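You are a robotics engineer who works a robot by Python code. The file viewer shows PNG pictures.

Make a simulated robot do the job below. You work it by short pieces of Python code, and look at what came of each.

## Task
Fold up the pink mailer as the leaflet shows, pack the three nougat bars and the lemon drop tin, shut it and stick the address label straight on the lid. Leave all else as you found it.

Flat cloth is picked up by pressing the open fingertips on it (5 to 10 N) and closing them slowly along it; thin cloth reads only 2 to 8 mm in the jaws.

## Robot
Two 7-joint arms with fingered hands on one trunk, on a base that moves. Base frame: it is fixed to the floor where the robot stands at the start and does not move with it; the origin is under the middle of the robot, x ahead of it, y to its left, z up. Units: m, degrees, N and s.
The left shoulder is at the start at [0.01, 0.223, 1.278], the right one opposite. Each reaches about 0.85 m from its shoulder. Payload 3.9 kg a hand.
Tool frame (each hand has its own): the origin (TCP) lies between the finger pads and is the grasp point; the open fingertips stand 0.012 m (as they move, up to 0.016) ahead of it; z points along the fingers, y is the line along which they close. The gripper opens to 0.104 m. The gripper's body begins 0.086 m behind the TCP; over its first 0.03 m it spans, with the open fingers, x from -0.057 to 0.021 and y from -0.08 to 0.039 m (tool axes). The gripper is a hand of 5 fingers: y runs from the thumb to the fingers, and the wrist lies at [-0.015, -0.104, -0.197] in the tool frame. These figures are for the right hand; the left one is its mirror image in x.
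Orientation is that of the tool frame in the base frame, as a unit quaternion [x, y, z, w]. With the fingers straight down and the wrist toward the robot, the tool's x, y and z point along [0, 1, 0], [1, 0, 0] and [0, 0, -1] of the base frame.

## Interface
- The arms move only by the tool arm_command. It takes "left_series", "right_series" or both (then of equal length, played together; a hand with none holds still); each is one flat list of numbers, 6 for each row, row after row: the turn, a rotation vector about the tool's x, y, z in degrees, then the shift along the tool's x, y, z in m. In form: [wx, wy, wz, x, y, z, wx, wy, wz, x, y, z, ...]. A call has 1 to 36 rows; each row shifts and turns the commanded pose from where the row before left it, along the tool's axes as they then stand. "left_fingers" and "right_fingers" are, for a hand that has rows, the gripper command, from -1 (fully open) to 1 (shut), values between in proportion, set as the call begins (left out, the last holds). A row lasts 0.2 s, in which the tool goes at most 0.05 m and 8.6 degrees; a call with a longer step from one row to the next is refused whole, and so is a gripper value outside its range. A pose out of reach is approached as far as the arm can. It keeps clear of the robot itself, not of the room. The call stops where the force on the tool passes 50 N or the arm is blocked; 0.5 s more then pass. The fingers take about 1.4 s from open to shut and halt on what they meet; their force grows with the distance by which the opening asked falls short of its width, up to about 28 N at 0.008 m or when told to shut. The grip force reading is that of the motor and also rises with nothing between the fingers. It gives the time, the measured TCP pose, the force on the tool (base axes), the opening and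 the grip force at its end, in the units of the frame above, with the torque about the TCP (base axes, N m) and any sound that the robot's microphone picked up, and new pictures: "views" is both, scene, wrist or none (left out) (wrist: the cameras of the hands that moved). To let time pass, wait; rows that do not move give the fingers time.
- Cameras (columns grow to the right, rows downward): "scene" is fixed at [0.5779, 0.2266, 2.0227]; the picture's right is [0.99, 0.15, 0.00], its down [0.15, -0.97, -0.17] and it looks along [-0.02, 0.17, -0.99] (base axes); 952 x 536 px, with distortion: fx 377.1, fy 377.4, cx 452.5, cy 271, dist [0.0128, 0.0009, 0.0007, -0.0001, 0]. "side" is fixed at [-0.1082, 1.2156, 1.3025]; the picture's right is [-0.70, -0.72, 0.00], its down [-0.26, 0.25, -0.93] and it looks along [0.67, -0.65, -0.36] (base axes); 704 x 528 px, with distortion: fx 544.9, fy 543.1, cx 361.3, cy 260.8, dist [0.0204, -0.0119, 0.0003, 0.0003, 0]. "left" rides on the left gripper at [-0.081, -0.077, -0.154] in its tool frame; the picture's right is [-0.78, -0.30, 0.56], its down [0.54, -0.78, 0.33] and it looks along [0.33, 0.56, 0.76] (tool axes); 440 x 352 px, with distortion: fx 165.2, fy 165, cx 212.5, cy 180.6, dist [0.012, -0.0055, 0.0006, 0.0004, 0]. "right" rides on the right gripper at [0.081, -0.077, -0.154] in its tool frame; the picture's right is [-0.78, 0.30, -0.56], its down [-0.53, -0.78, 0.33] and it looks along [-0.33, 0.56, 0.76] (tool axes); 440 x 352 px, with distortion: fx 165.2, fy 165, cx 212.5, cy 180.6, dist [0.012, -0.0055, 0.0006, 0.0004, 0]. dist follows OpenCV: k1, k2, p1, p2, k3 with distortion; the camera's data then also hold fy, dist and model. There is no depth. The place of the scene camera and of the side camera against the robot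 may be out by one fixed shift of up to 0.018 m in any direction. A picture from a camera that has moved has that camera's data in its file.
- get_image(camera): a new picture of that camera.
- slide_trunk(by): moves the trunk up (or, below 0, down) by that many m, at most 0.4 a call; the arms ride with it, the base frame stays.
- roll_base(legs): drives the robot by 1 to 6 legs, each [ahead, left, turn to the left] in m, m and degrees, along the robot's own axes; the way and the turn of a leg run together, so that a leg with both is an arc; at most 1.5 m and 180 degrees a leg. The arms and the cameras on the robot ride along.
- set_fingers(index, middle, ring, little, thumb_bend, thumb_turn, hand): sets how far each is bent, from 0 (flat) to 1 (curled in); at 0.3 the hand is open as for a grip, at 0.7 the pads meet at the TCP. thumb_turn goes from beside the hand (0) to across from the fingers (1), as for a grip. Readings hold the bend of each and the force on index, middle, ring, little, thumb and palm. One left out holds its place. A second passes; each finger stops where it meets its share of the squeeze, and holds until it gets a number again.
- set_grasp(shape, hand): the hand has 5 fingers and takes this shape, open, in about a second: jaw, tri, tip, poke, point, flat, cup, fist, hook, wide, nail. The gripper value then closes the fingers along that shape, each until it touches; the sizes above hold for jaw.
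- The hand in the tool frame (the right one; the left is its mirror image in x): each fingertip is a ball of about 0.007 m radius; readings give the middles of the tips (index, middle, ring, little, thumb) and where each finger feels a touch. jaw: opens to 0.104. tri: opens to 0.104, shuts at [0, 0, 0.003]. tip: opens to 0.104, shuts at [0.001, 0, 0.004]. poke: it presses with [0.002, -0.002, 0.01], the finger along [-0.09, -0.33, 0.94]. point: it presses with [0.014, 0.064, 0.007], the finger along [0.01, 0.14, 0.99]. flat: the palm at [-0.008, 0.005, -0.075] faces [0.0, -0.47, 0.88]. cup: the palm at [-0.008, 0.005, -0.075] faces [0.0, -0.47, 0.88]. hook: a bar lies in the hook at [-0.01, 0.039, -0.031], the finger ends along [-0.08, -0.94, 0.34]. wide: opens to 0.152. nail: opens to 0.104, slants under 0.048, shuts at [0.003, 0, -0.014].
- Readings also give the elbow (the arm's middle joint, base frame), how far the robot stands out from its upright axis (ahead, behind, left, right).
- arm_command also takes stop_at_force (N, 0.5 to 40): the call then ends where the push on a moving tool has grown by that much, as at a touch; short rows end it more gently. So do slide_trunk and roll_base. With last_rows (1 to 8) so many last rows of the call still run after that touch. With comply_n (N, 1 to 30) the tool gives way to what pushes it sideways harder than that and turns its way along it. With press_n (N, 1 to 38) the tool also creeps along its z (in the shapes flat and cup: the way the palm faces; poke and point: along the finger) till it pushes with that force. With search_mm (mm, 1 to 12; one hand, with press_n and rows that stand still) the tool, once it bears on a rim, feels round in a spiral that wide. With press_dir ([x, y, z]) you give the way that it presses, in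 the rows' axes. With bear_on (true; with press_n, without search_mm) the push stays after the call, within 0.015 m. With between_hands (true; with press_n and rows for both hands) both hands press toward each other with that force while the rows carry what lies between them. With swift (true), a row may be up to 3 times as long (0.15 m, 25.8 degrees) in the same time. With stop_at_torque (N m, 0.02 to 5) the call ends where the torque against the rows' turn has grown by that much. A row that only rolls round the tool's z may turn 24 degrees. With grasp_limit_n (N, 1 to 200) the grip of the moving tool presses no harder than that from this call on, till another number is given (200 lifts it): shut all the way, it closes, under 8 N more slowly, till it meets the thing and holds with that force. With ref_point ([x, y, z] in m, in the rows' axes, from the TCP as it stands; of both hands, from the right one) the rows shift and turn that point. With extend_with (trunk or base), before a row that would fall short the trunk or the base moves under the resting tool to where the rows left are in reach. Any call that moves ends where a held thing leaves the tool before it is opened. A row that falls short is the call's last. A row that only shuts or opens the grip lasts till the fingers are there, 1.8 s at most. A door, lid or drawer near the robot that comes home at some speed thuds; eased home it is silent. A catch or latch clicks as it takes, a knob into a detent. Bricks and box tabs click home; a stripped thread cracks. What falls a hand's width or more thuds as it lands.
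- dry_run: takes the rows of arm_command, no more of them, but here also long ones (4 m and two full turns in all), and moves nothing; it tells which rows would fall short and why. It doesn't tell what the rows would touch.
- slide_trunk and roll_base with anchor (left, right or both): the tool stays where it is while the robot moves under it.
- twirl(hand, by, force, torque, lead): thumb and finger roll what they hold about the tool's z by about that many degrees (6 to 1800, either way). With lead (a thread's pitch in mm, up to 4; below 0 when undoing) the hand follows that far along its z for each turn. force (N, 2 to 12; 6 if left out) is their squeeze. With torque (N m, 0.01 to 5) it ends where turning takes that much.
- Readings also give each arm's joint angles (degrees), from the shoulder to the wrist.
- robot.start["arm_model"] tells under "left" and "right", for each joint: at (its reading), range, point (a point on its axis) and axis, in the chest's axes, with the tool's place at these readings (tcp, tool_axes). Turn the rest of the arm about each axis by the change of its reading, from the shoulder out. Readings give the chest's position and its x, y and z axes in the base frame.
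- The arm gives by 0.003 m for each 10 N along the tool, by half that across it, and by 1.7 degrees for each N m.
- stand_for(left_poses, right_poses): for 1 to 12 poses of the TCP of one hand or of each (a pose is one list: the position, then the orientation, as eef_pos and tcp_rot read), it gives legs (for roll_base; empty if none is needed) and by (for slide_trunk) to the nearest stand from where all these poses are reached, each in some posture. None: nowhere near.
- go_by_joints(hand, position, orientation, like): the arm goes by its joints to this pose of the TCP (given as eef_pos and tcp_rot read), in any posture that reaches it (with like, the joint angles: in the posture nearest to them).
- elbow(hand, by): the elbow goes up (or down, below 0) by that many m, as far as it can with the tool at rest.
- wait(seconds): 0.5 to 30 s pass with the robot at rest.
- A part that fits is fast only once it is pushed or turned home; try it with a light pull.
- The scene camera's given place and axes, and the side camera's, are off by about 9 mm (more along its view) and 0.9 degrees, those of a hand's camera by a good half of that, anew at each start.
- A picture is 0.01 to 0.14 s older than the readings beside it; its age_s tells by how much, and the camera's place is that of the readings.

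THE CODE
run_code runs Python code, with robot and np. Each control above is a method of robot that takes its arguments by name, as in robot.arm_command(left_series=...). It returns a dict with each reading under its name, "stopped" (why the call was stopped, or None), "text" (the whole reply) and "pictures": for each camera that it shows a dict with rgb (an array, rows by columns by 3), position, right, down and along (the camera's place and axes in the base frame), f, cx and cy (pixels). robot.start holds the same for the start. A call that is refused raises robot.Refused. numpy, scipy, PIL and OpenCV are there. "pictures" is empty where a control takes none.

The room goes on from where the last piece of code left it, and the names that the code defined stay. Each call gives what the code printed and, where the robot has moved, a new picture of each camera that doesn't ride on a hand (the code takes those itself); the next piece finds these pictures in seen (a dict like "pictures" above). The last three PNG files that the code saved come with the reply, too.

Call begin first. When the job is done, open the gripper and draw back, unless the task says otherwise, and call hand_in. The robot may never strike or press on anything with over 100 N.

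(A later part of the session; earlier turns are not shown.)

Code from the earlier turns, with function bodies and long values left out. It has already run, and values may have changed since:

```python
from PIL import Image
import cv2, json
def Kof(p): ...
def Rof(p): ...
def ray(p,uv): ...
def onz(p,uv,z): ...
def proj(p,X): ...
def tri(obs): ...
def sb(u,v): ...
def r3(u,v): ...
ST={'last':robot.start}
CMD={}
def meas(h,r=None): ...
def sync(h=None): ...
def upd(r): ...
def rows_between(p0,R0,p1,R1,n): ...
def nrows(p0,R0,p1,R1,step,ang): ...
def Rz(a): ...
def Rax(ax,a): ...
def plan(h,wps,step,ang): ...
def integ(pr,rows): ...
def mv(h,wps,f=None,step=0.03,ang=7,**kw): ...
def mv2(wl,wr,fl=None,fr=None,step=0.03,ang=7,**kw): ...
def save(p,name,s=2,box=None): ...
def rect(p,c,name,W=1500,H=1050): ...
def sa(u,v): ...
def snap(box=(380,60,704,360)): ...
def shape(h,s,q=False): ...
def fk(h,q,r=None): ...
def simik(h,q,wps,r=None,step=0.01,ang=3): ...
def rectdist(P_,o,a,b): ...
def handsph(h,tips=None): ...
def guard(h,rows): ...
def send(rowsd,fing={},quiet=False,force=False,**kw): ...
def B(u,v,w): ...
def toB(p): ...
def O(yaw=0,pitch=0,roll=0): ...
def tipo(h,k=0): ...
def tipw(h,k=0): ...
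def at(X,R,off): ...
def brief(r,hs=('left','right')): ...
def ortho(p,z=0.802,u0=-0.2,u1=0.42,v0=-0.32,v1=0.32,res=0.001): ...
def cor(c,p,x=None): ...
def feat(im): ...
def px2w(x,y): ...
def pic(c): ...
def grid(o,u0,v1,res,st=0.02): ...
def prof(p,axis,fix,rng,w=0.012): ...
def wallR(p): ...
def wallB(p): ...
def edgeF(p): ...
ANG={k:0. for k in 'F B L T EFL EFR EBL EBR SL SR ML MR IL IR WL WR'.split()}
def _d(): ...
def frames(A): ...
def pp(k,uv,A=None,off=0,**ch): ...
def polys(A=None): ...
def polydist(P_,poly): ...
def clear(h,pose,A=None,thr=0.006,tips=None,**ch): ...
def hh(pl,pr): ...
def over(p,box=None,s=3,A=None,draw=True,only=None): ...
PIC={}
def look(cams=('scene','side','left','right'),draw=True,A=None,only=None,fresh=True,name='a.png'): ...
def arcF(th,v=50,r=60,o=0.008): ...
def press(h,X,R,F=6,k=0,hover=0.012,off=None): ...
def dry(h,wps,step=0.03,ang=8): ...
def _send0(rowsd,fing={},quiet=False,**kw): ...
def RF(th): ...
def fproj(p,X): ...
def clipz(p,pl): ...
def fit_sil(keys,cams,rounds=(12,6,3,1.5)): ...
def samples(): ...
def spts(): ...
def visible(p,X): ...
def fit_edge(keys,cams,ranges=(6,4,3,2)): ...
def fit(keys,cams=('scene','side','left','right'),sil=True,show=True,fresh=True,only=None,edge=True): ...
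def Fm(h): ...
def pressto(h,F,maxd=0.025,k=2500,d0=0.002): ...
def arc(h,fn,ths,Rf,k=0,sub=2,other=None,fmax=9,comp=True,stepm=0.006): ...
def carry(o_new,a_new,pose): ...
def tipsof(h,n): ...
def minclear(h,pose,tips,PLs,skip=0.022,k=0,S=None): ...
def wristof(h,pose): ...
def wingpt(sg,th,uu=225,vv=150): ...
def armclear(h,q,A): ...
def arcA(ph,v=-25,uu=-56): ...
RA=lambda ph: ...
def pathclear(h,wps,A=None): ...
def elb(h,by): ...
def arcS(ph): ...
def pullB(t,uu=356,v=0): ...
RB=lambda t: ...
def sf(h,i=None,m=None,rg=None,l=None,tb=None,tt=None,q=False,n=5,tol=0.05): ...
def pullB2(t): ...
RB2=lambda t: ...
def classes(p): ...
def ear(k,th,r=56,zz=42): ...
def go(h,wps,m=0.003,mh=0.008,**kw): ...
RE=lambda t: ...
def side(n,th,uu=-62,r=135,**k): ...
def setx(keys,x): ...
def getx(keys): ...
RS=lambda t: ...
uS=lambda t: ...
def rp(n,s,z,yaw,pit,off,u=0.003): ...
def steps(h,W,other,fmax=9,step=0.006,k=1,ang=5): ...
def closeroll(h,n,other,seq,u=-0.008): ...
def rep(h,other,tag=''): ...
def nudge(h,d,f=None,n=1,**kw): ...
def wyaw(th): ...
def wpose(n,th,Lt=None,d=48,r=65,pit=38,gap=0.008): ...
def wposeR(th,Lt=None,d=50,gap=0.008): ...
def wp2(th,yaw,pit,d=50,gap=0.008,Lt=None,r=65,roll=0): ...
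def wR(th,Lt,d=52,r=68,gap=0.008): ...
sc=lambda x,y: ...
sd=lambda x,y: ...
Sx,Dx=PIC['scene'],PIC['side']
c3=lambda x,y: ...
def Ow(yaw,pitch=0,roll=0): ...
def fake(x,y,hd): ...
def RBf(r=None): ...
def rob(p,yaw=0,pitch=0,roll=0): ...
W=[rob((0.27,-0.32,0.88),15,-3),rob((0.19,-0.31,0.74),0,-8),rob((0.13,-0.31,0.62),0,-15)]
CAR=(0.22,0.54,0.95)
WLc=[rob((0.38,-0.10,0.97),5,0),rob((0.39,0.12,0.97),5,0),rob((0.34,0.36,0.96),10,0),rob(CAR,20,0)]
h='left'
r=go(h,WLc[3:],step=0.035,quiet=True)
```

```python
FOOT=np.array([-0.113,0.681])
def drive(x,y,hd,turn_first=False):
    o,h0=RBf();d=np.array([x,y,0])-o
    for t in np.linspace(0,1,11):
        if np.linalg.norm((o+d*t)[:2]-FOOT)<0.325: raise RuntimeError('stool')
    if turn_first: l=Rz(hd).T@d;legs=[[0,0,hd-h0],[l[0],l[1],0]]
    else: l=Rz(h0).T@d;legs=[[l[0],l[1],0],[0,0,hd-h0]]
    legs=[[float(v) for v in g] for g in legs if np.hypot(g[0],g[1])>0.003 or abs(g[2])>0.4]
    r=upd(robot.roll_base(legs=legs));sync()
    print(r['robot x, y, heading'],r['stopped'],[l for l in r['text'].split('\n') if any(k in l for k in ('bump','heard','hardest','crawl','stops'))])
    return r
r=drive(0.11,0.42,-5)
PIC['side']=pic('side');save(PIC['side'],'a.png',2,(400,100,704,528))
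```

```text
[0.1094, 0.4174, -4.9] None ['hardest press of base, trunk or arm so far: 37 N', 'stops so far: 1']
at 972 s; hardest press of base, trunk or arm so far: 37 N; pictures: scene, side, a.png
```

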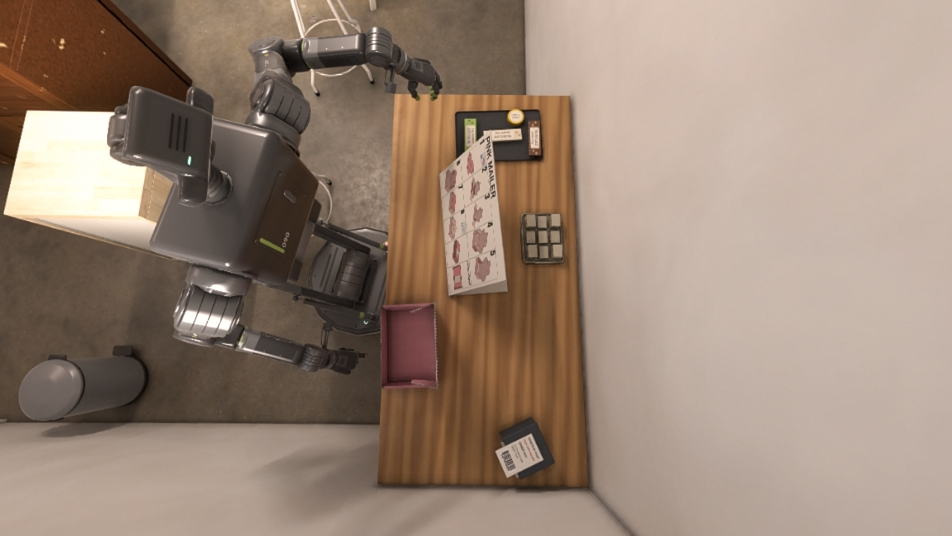

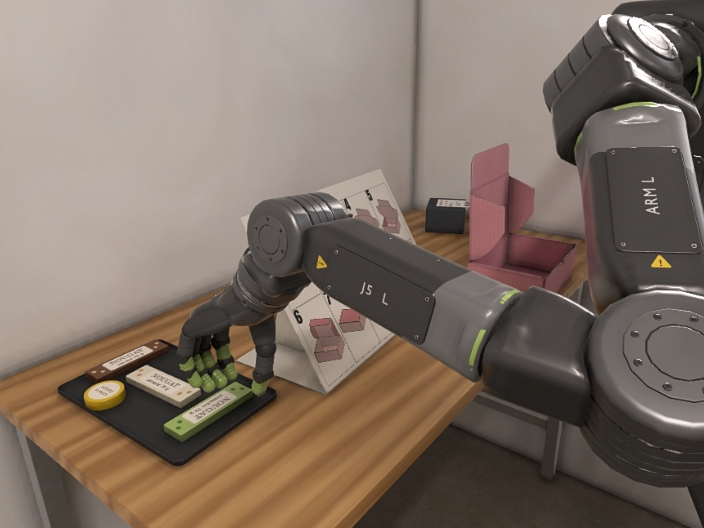

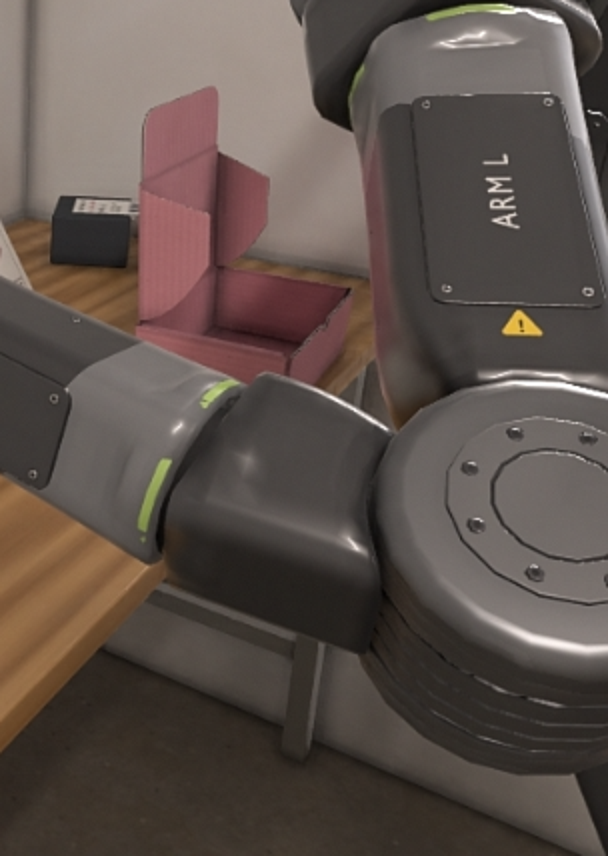

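```python
r=drive(0.18,0.49,-15);brief(r,('left',));print(r['left_elbow'],r['left_eef_pos'])
PIC['left']=pic('left');save(PIC['left'],'a.png',3)
```

```text
[0.1761, 0.4942, -15.0] None ['hardest press of base, trunk or arm so far: 37 N', 'stops so far: 1']
t=974.7   L tcpB=[0.238 0.75  0.15 ] idxB=[0.2601 0.7422 0.1456] F=[-0.3  0.3 -0.9] ff=[0.0, 0.0, 0.0, 0.0, 0.0, 0.0] q=[-50  40  55 122  55 -64  10]
[0.1294, 0.9615, 1.1052] [0.5347, 0.9565, 0.9496]
at 975 s; hardest press of base, trunk or arm so far: 37 N; pictures: scene, side, a.png
```

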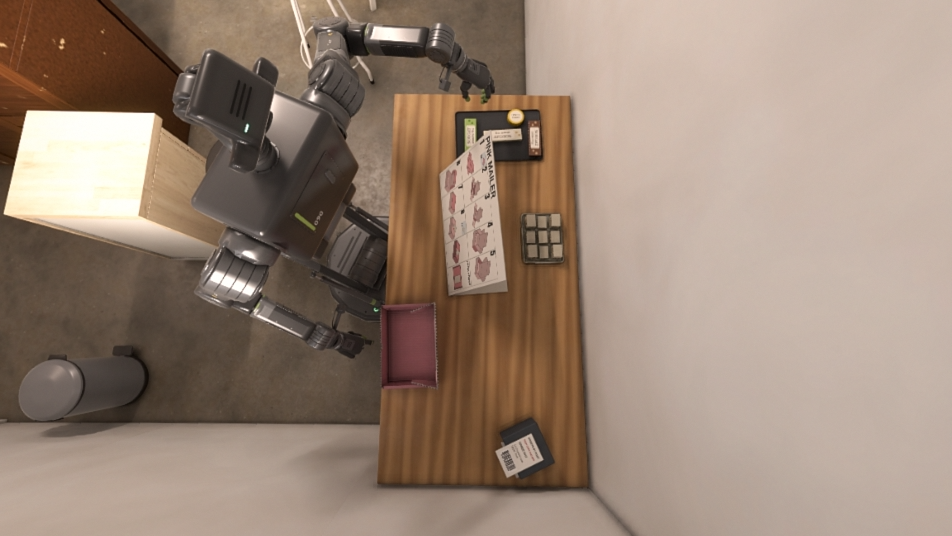

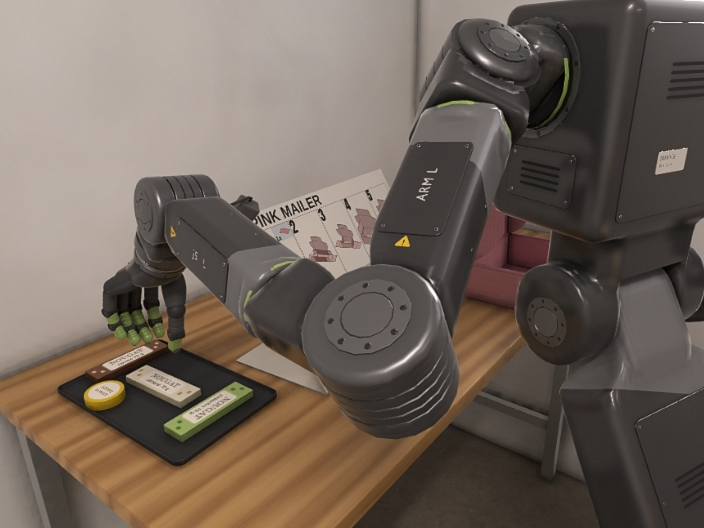

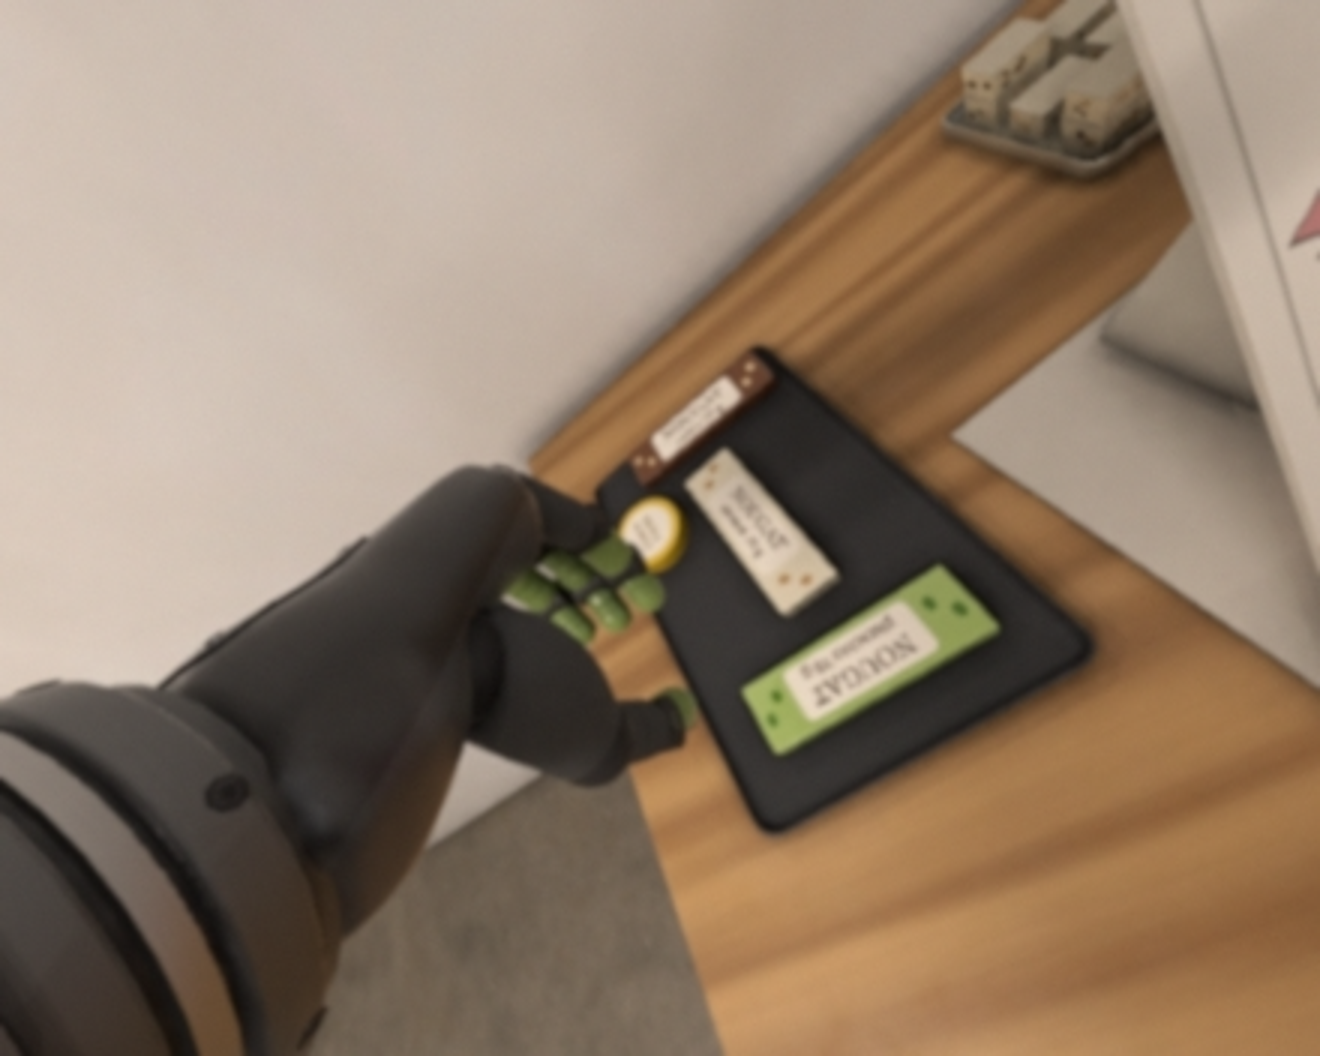

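```python
l3=lambda x,y:((x+.5)/3-.5,(y+.5)/3-.5)
Lx=PIC['left']
obs_={'g':[((778,756),(546,443)),((742,688),(477,398)),((942,566),(764,226)),((999,629),(832,258))],
'w':[((786,613),(543,312)),((686,481),(324,204)),((725,449),(408,158)),((836,572),(622,256))],
'b':[((645,477),(212,214)),((631,457),(163,186)),((757,353),(448,60)),((775,375),(494,82))]}
for k,v in obs_.items():
    X=np.array([tri([(Lx,l3(*a)),(Dx,sd(*b))])[0] for a,b in v]);Y=np.array([onz(Lx,l3(*a),0.8137) for a,b in v]);Z=np.array([onz(Dx,sd(*b),0.8137) for a,b in v])
    d=(Y[2]+Y[3]-Y[0]-Y[1])/2 if k!='w' else (Y[1]+Y[2]-Y[0]-Y[3])/2
    print(k,'tri',X.mean(0).round(4),'left',Y.mean(0).round(4),'side',Z.mean(0).round(4),'ang',np.degrees(np.arctan2(d[1],d[0])).round(1),[round(np.linalg.norm(Y[i]-Y[(i+1)%4]),4) for i in range(4)])
print('tin',onz(Lx,l3(650,529),0.817),onz(Dx,sd(237,265),0.817))
for q in ((775,830),(1093,648),(760,346),(597,497)): print(onz(Lx,l3(*q),0.805).round(4))
```

```text
g tri [0.533  0.9082 0.8136] left [0.5315 0.9058 0.8137] side [0.5349 0.9099 0.8137] ang -81.3 [np.float64(0.0422), np.float64(0.1303), np.float64(0.0399), np.float64(0.1293)]
w tri [0.6468 0.9287 0.8103] left [0.6428 0.9261 0.8137] side [0.6447 0.9317 0.8137] ang 12.8 [np.float64(0.1333), np.float64(0.038), np.float64(0.1296), np.float64(0.0383)]
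b tri [0.7627 0.9341 0.807 ] left [0.7525 0.9306 0.8137] side [0.7561 0.9385 0.8137] ang -83.1 [np.float64(0.0291), np.float64(0.1307), np.float64(0.0306), np.float64(0.1266)]
tin [0.6795 0.9992 0.817 ] [0.6812 1.0074 0.817 ]
[0.4679 0.986  0.805 ]
[0.5013 0.811  0.805 ]
[0.7894 0.8635 0.805 ]
[0.7499 1.0453 0.805 ]
at 975 s; hardest press of base, trunk or arm so far: 37 N; pictures: none, as the robot has not moved
```

```python
h='left'
r=mv(h,[(None,None,4)],f=-0.15,quiet=True);print(r['left_finger_gap'],r['left_fingertips'])
def gpose(c,yaw,z,pit=0,roll=0,dx=0.004):
    R=Ow(yaw,pit,roll);return (np.array([c[0],c[1],z])-R@[dx,0,0],R)
cw=(0.6435,0.9275)
print(dry(h,[gpose(cw,-77.2,0.90)]));print(dry(h,[gpose(cw,-77.2,0.90),gpose(cw,-77.2,0.815)]))
print(dry(h,[gpose((0.532,0.907),8.7,0.90),gpose((0.532,0.907),8.7,0.815)]))
print(dry(h,[gpose((0.753,0.933),8,0.90),gpose((0.753,0.933),8,0.815)]))
```

```text
0.0572 [[-0.0062, 0.0371, 0.0041], [0.0106, 0.0378, 0.0041], [0.0283, 0.0366, 0.0019], [0.0428, 0.0401, -0.012], [0.0001, -0.0364, 0.0027]]
every row is in reach {'armwall': 1.153, 'armleaf': 0.2, 'armtable': 0.252, 'handwall': 0.187, 'handleaf': 0.075} q=[ -3.  71.  -1.  71. 111. -76. -88.]
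every row is in reach {'armwall': 1.153, 'armleaf': 0.184, 'armtable': 0.167, 'handwall': 0.187, 'handleaf': 0.07} q=[  6.  61.  -9.  59. 104. -74. -97.]
every row is in reach {'armwall': 1.083, 'armleaf': 0.132, 'armtable': 0.167, 'handwall': 0.28, 'handleaf': 0.059} q=[-40.  30.  30. 115.  30. -51.  18.]
every row is in reach {'armwall': 1.078, 'armleaf': 0.102, 'armtable': 0.167, 'handwall': 0.065, 'handleaf': 0.035} q=[  7.  52.  -6.  73.  42. -46.  18.]
at 976 s; hardest press of base, trunk or arm so far: 37 N; pictures: scene, side
```

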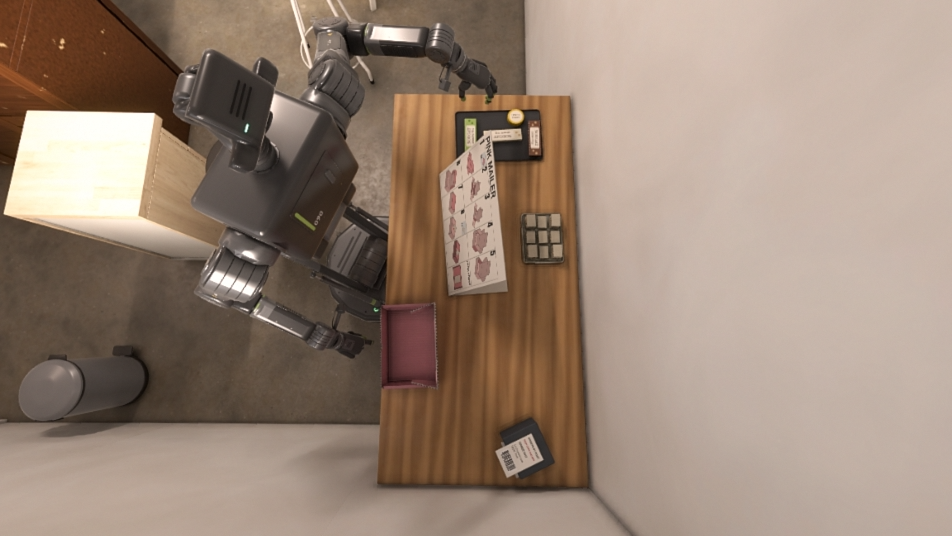

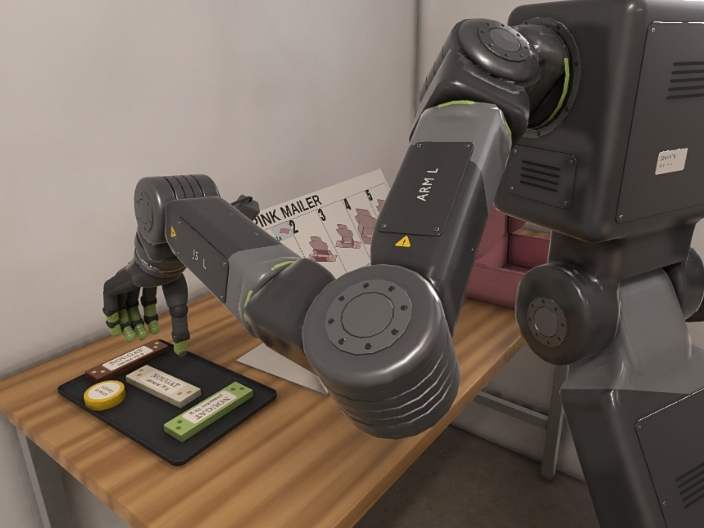

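```python
h='left'
r=mv(h,[gpose(cw,-77.2,0.90),gpose(cw,-77.2,0.845),(None,None,3)],step=0.025,quiet=True);print(r['left_eef_pos'],r['left_joint angles'])
def wortho(p,z,c,yaw,half=0.1,res=0.0004):
    n=int(2*half/res);g=(np.arange(n)-n/2+0.5)*res
    Vv,Uu=np.meshgrid(-g,-g)
    X=np.stack([Uu,Vv,np.zeros_like(Uu)],-1).reshape(-1,3)@Rz(yaw).T+[c[0],c[1],z]
    uv=proj(p,X).reshape(n,n,2).astype(np.float32)
    return cv2.remap(np.asarray(p['rgb']).astype(np.uint8),uv[...,0],uv[...,1],cv2.INTER_CUBIC)
def showitem(c,yaw,z=0.8137,cams=('left','side','scene'),size=(0.04,0.13),h='left',half=0.1,res=0.0004):
    ims=[]
    for cm in cams:
        PIC[cm]=pic(cm);im=wortho(PIC[cm],z,c,yaw,half,res);n=im.shape[0]
        px=lambda u,v:(int(round(n/2-0.5-v/res)),int(round(n/2-0.5-u/res)))
        if len(size)==2: cv2.rectangle(im,px(size[0]/2,size[1]/2),px(-size[0]/2,-size[1]/2),(0,255,255),1)
        else: cv2.circle(im,px(0,0),int(size[0]/2/res),(0,255,255),1)
        for k in range(5):
            t=Rz(yaw).T@(tipw(h,k)-[c[0],c[1],z]);cv2.circle(im,px(t[0],t[1]),int(0.007/res),(255,0,0),1)
        ims.append(im)
    Image.fromarray(np.hstack(ims)).save('a.png')
showitem(cw,-77.2)
```

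```text
[0.6393, 0.9254, 0.8456] [1.2, 60.9, 0.0, 65.2, 100.5, -78.1, -91.9]
at 980 s; hardest press of base, trunk or arm so far: 37 N; pictures: scene, side, a.png
```

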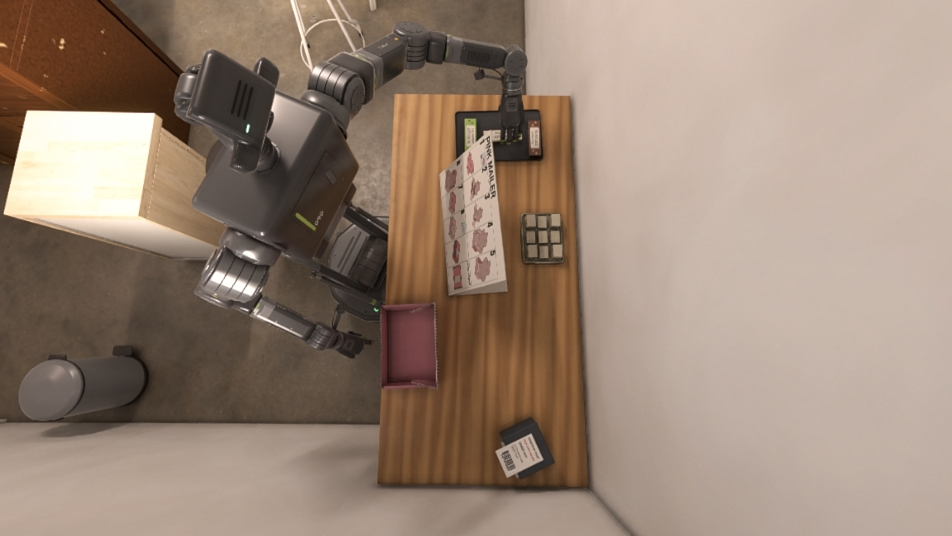

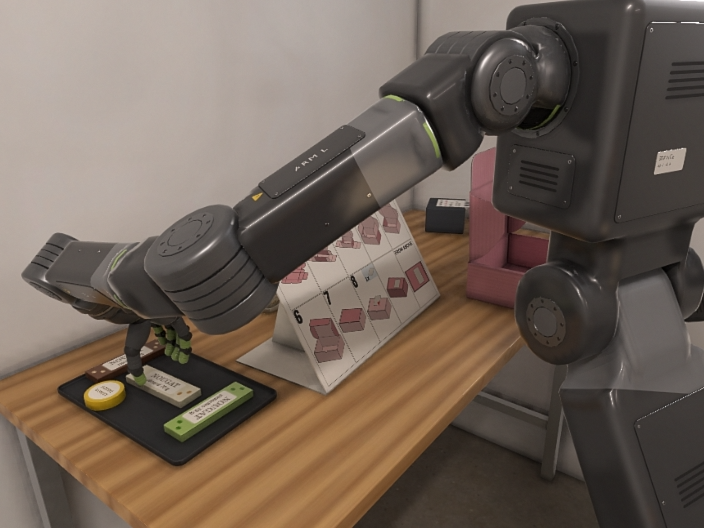

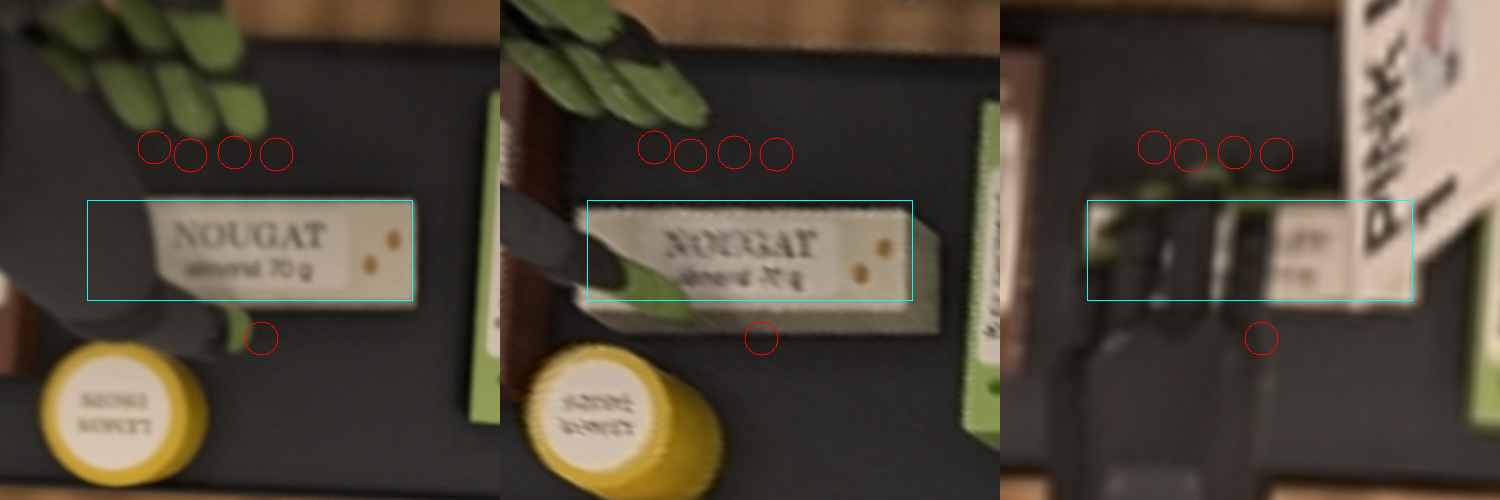

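```python
h='left'
def extra(r): return [l for l in r['text'].split('\n') if l and not any(l.startswith(k_) for k_ in ('left_','right_','time','trunk','robot x','stands','chest','left joints','right joints','hardest','stops so'))]
def st(h,tag=''):
    r=ST['last'];print(tag,'pos',r[h+'_eef_pos'],'F',Fm(h).round(1),'ff',r[h+'_finger forces'],'gap',r[h+'_finger_gap'],'tipz',[round(tipw(h,k)[2],4) for k in (0,1,2,4)],extra(r) or '')
def descend(h,z,fstop=2.5):
    p,R=CMD[h];r=mv(h,[(np.r_[p[:2],z],R)],step=0.003,stop_at_force=fstop,quiet=True);st(h,'down');return r
r=mv(h,[gpose(cw,-77.2,0.822),(None,None,2)],step=0.008,quiet=True);st(h)
descend(h,0.811)
print(CMD[h][0])
```

```text
pos [0.6385, 0.9261, 0.8222] F [ 0.3  0.4 -0. ] ff [0.1, 0.0, 0.0, 0.1, 0.0, 0.0] gap 0.057 tipz [np.float64(0.8182), np.float64(0.8181), np.float64(0.8203), np.float64(0.8194)] 
t=982.5 STOP stopped in row 4 (left hand): the force on the tool changed by as much as was asked; the commanded pose now li  L tcpB=[0.334 0.699 0.016] idxB=[0.3285 0.6622 0.0124] F=[0.3 0.1 0.3] ff=[0.0, 0.3, 0.0, 0.1, 0.0, 0.0] q=[  4  58  -2  60  98 -78 -96]
down pos [0.6392, 0.9261, 0.8164] F [0.3 0.1 0.3] ff [0.0, 0.3, 0.0, 0.1, 0.0, 0.0] gap 0.0611 tipz [np.float64(0.8124), np.float64(0.8124), np.float64(0.8146), np.float64(0.8133)] ["stopped in row 4 (left hand): the force on the tool changed by as much as was asked; the commanded pose now lies on the row's line, as far along as the tool got"]
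[0.6392 0.9261 0.8164]
at 982 s; hardest press of base, trunk or arm so far: 37 N; pictures: scene, side
```

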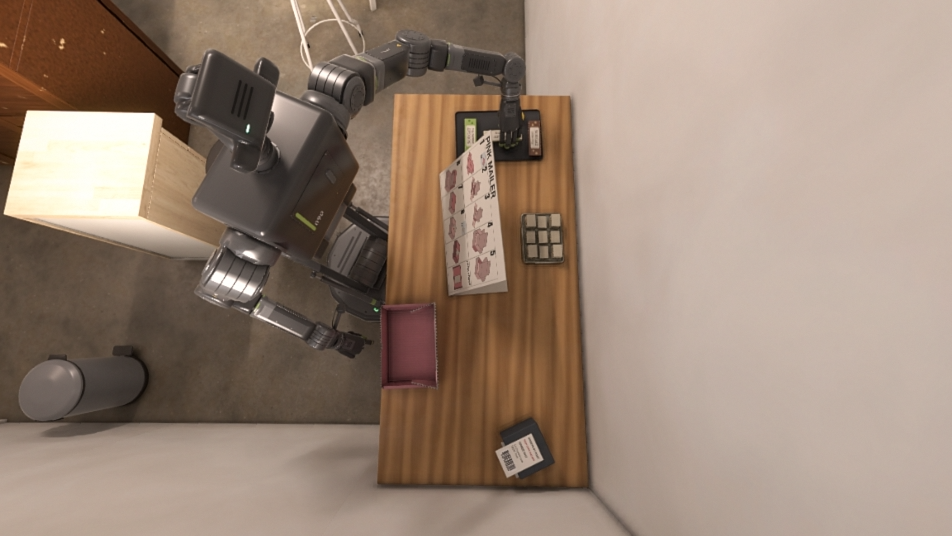

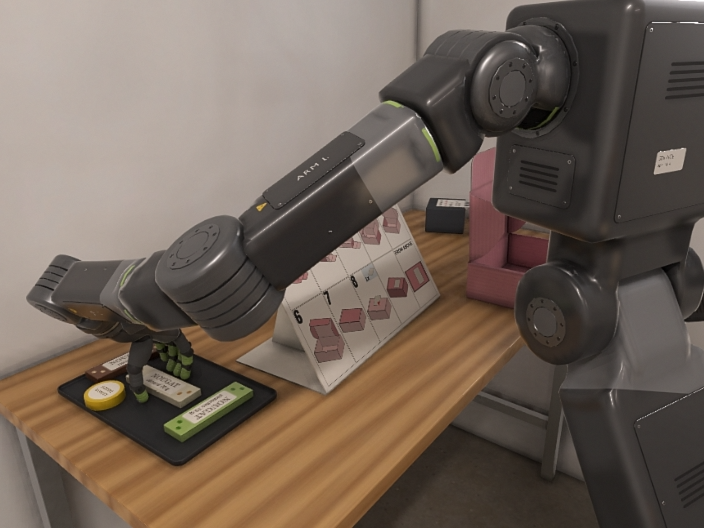

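```python
h='left'
r=mv(h,[(None,None,8)],f=1.0,grasp_limit_n=9,quiet=True);st(h,'grip')
p,R=CMD[h]
r=mv(h,[(p+[0,0,0.025],R),(None,None,4)],step=0.005,quiet=True);st(h,'lift')
print(r['left_fingertips'],r['left_touch'])
PIC['left']=pic('left');PIC['side']=pic('side')
Image.fromarray(np.hstack([over(PIC['left'],(120,100,340,276),3,draw=False),over(PIC['side'],(60,310,225,442),4,draw=False)])).save('a.png')
```

```text
grip pos [0.6393, 0.926, 0.8165] F [ 0.  -0.2  0.1] ff [5.9, 2.9, 1.9, 0.0, 10.0, 0.0] gap 0.0329 tipz [np.float64(0.8128), np.float64(0.8118), np.float64(0.8166), np.float64(0.8127)] 
lift pos [0.6396, 0.9261, 0.841] F [-0.3  0.1 -0.9] ff [4.9, 2.7, 2.0, 0.0, 9.6, 0.1] gap 0.0328 tipz [np.float64(0.8369), np.float64(0.8372), np.float64(0.8411), np.float64(0.8382)] 
[[-0.0065, 0.0218, 0.0041], [0.011, 0.0217, 0.0038], [0.0269, 0.0219, -0.0001], [0.0437, 0.0189, -0.0124], [0.0, -0.0276, 0.0027]] [[-0.0059, 0.0168, 0.0035], [0.0114, 0.0167, 0.004], [0.0268, 0.0166, 0.0], None, [0.0005, -0.0227, 0.0027]]
at 986 s; hardest press of base, trunk or arm so far: 37 N; pictures: scene, side, a.png
```

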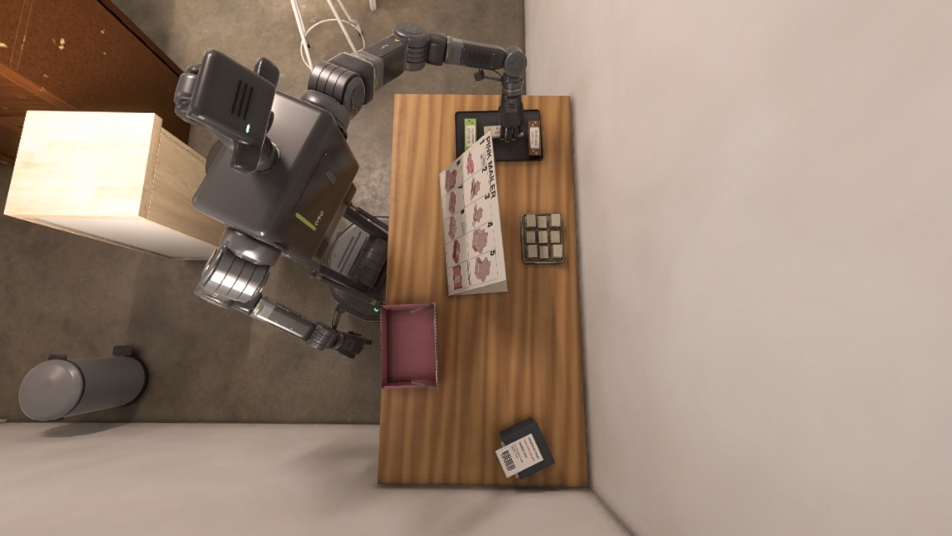

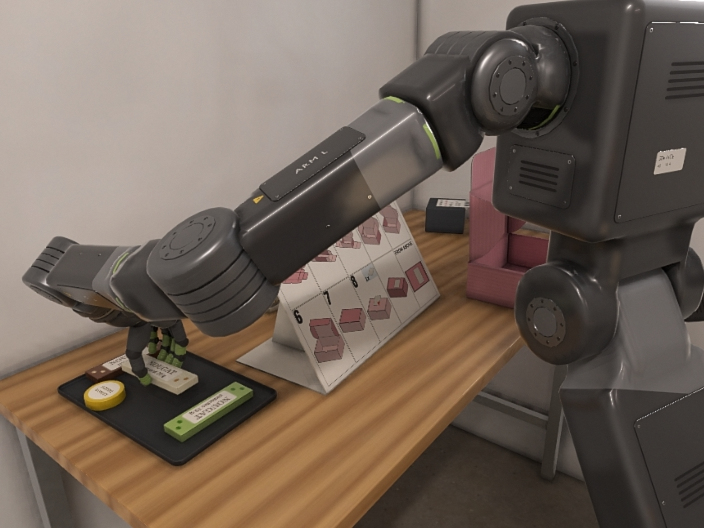

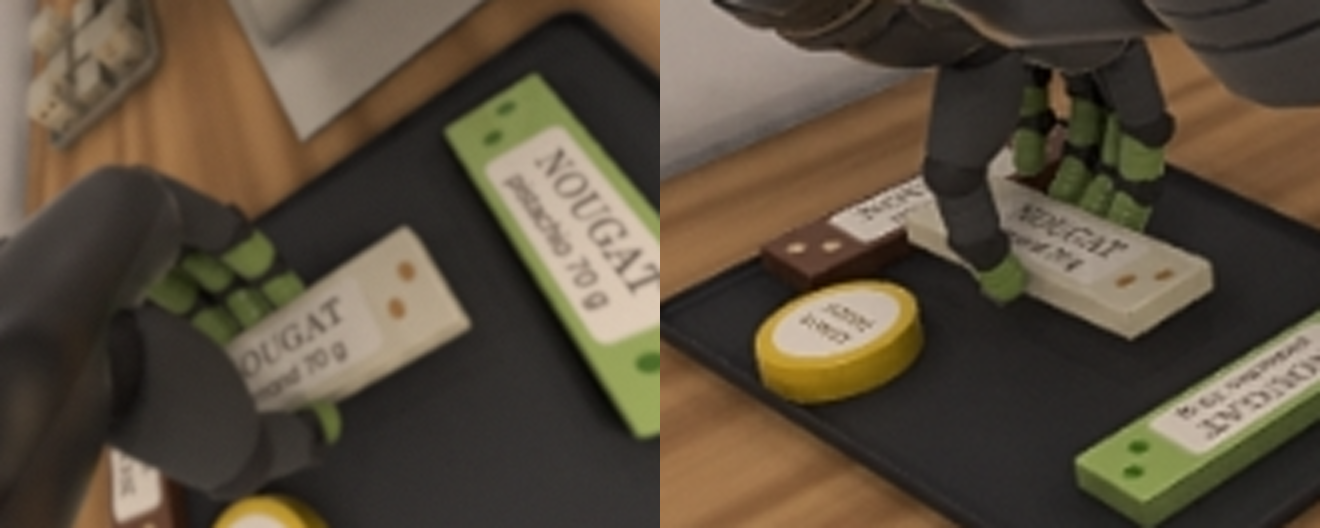

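```python
h='left'
def tocarry():
    p,R=CMD[h];r=mv(h,[(np.r_[p[:2],0.90],R),rob(CAR,20,0),(None,None,2)],step=0.025,ang=6,quiet=True);st(h,'carry');print(r['left_joint angles'])
tocarry()
r=drive(0.04,0.25,-5,turn_first=True);st(h)
fit('x y a F B L WL WR',('scene','side'),sil=False,show=False)
def bpose(u,v,z,yaw=0,pit=0,off=(0.004,-0.003,0)):
    R=O(yaw,pit);return (B(u,v,z)-R@np.array(off),R)
Win=[rob((0.33,0.34,0.96),10,0),bpose(-0.10,0.13,0.15),bpose(-0.04,-0.01,0.13),bpose(0.012,-0.01,0.11),bpose(0.012,-0.01,0.022)]
print(pathclear(h,Win));print(dry(h,Win));print(clear(h,Win[-1],thr=0.02))
```

```text
carry pos [0.5306, 0.9583, 0.9489] F [-0.2  0.4 -0.1] ff [4.9, 3.2, 1.2, 0.1, 9.3, 0.0] gap 0.0315 tipz [np.float64(0.9448), np.float64(0.9452), np.float64(0.9487), np.float64(0.9462)] 
[-47.0, 37.4, 55.4, 122.8, 54.8, -66.8, 7.1]
[0.0437, 0.2502, -5.1] None ['hardest press of base, trunk or arm so far: 37 N', 'stops so far: 1']
 pos [0.3082, 0.7698, 0.9502] F [ 0.7  1.2 -0.3] ff [5.6, 2.6, 1.6, 0.1, 9.7, 0.0] gap 0.0317 tipz [np.float64(0.9461), np.float64(0.9464), np.float64(0.9498), np.float64(0.947)] 
fit (801, 0.47) [0.4538 0.1755 0.8   ] 11.51 {'F': 89.2, 'B': 84.5, 'L': 3.0, 'T': 0.1, 'EFL': 90.0, 'EFR': 90.0, 'EBL': 90.0, 'EBR': 90.0, 'SL': 90.0, 'SR': 90.0, 'ML': 90.0, 'MR': 90.0, 'IL': 90.0, 'IR': 90.0, 'WL': 93.1, 'WR': 104.8}
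((0.0036, 'B', 'mid', '103/104'), 0.297)
left hand would fall short: row 12, 13 (row 12: joint 4 at its end (1 is at the shoulder); short by 0.02 m and 0.0 degrees; another posture of the arm reaches the last pose; with extend_with the robot looks for a place from which the rows are in reach) {'armwall': 0.353, 'armleaf': 0.283, 'armtable': 0.163, 'handwall': 0.278, 'handleaf': 0.118} q=[ 21.  -8. -48.  83. -23. -87.  64.]
{'base:idx': 9, 'base:ring': 13, 'base:mid': 9, 'base:thumb': 10, 'B:idx': 11, 'B:ring': 8, 'B:mid': 4, 'L:ring': 19, 'L:mid': 19, 'table:idx': 11, 'table:ring': 15, 'table:mid': 11, 'table:thumb': 12}
at 994 s; hardest press of base, trunk or arm so far: 37 N; pictures: scene, side
```

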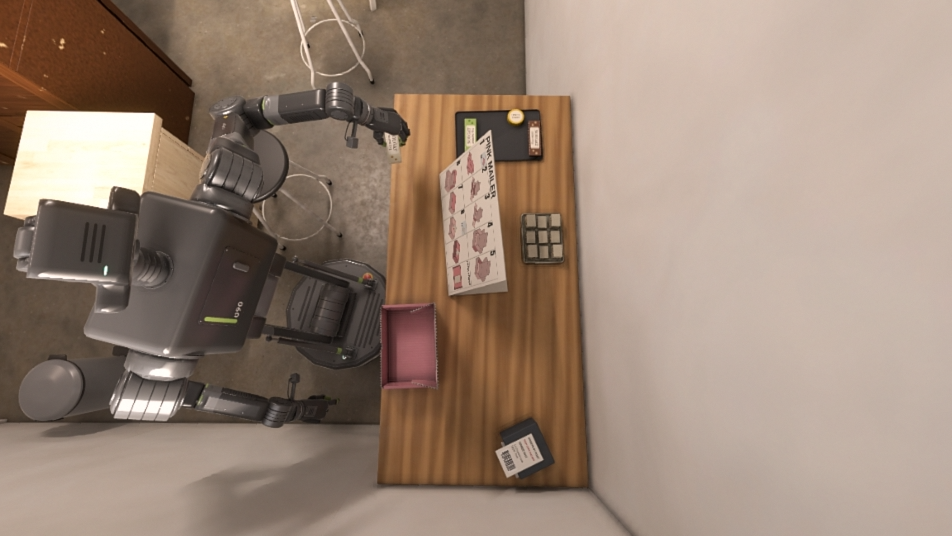

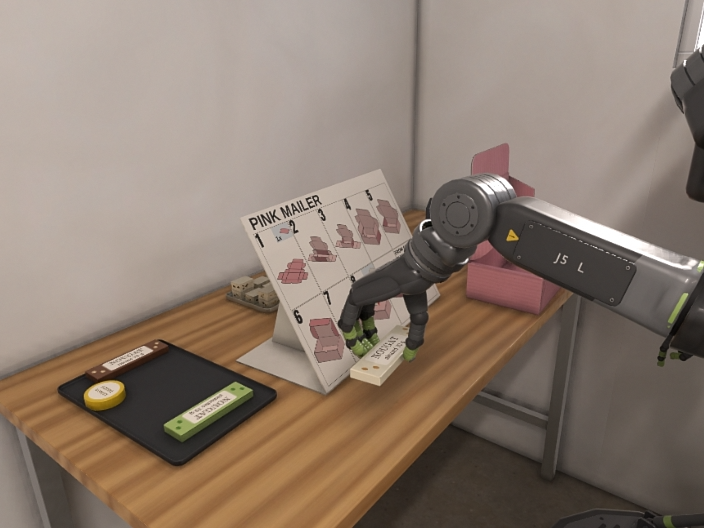

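```python
h='left';ANG['WL']=102
def wayin(u,v,z):
    return [(np.array([0.375,0.58,0.93]),Ow(8)),(np.array([0.385,0.42,0.925]),Ow(8)),bpose(-0.07,0.10,0.125,-3),bpose(-0.055,v,0.125),bpose(u,v,0.11),bpose(u,v,z)]
Win=wayin(0.006,-0.01,0.024)
print(pathclear(h,Win));print(dry(h,Win));print(clear(h,Win[-1],thr=0.02))
```

```text
((0.0098, 'B', 'mid', '100/101'), 0.289)
every row is in reach {'armwall': 0.353, 'armleaf': 0.29, 'armtable': 0.166, 'handwall': 0.277, 'handleaf': 0.123} q=[ 19.  -9. -47.  85. -25. -87.  62.]
{'base:idx': 11, 'base:ring': 15, 'base:mid': 11, 'base:thumb': 12, 'B:idx': 17, 'B:ring': 14, 'B:mid': 10, 'table:idx': 13, 'table:ring': 17, 'table:mid': 13, 'table:thumb': 14}
at 994 s; hardest press of base, trunk or arm so far: 37 N; pictures: scene, side
```

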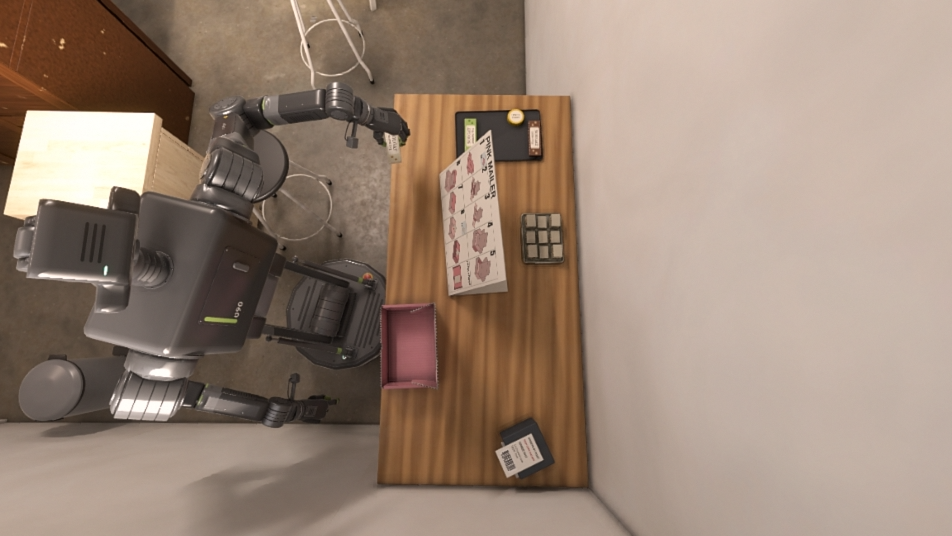

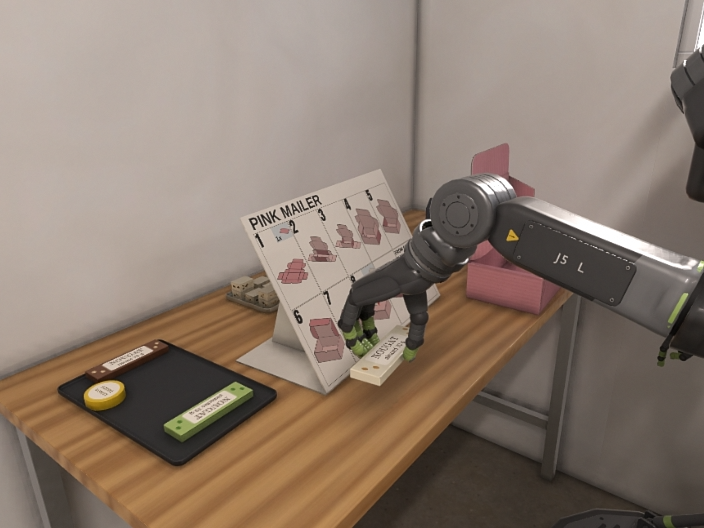

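```python
h='left'
Win=wayin(0.008,0.0,0.024)
r=mv(h,Win[:3],step=0.03,quiet=True);st(h)
r=mv(h,Win[3:]+[(None,None,2)],step=0.015,quiet=True);st(h);print(r['left_joint angles'])
descend(h,0.809)
look(draw=False)
```

```text
pos [0.3672, 0.2533, 0.9253] F [-0.6 -0.5 -0.7] ff [5.0, 2.5, 1.9, 0.0, 9.4, 0.1] gap 0.0323 tipz [np.float64(0.9211), np.float64(0.9214), np.float64(0.9257), np.float64(0.9228)] 
 pos [0.4681, 0.1755, 0.8235] F [ 0.2 -0.2 -0.9] ff [5.3, 2.3, 1.3, 0.0, 8.9, 0.1] gap 0.0317 tipz [np.float64(0.8195), np.float64(0.8198), np.float64(0.8232), np.float64(0.8205)] 
[29.0, 1.1, -60.6, 87.0, -10.4, -91.2, 74.6]
t=1004.4 STOP stopped in row 5 (left hand): the force on the tool changed by as much as was asked; the commanded pose now li  L tcpB=[ 0.014 -0.002  0.015] idxB=[ 0.0359 -0.0089  0.0109] F=[-0.5  0.9  0.5] ff=[5.5, 2.5, 1.4, 0.0, 9.6, 0.0] q=[ 28   1 -61  86 -11 -90  75]
down pos [0.4681, 0.176, 0.815] F [-0.5  0.9  0.5] ff [5.5, 2.5, 1.4, 0.0, 9.6, 0.0] gap 0.0322 tipz [np.float64(0.8109), np.float64(0.8112), np.float64(0.8147), np.float64(0.8121)] ["stopped in row 5 (left hand): the force on the tool changed by as much as was asked; the commanded pose now lies on the row's line, as far along as the tool got"]
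at 1004 s; hardest press of base, trunk or arm so far: 37 N; pictures: scene, side, a.png
```

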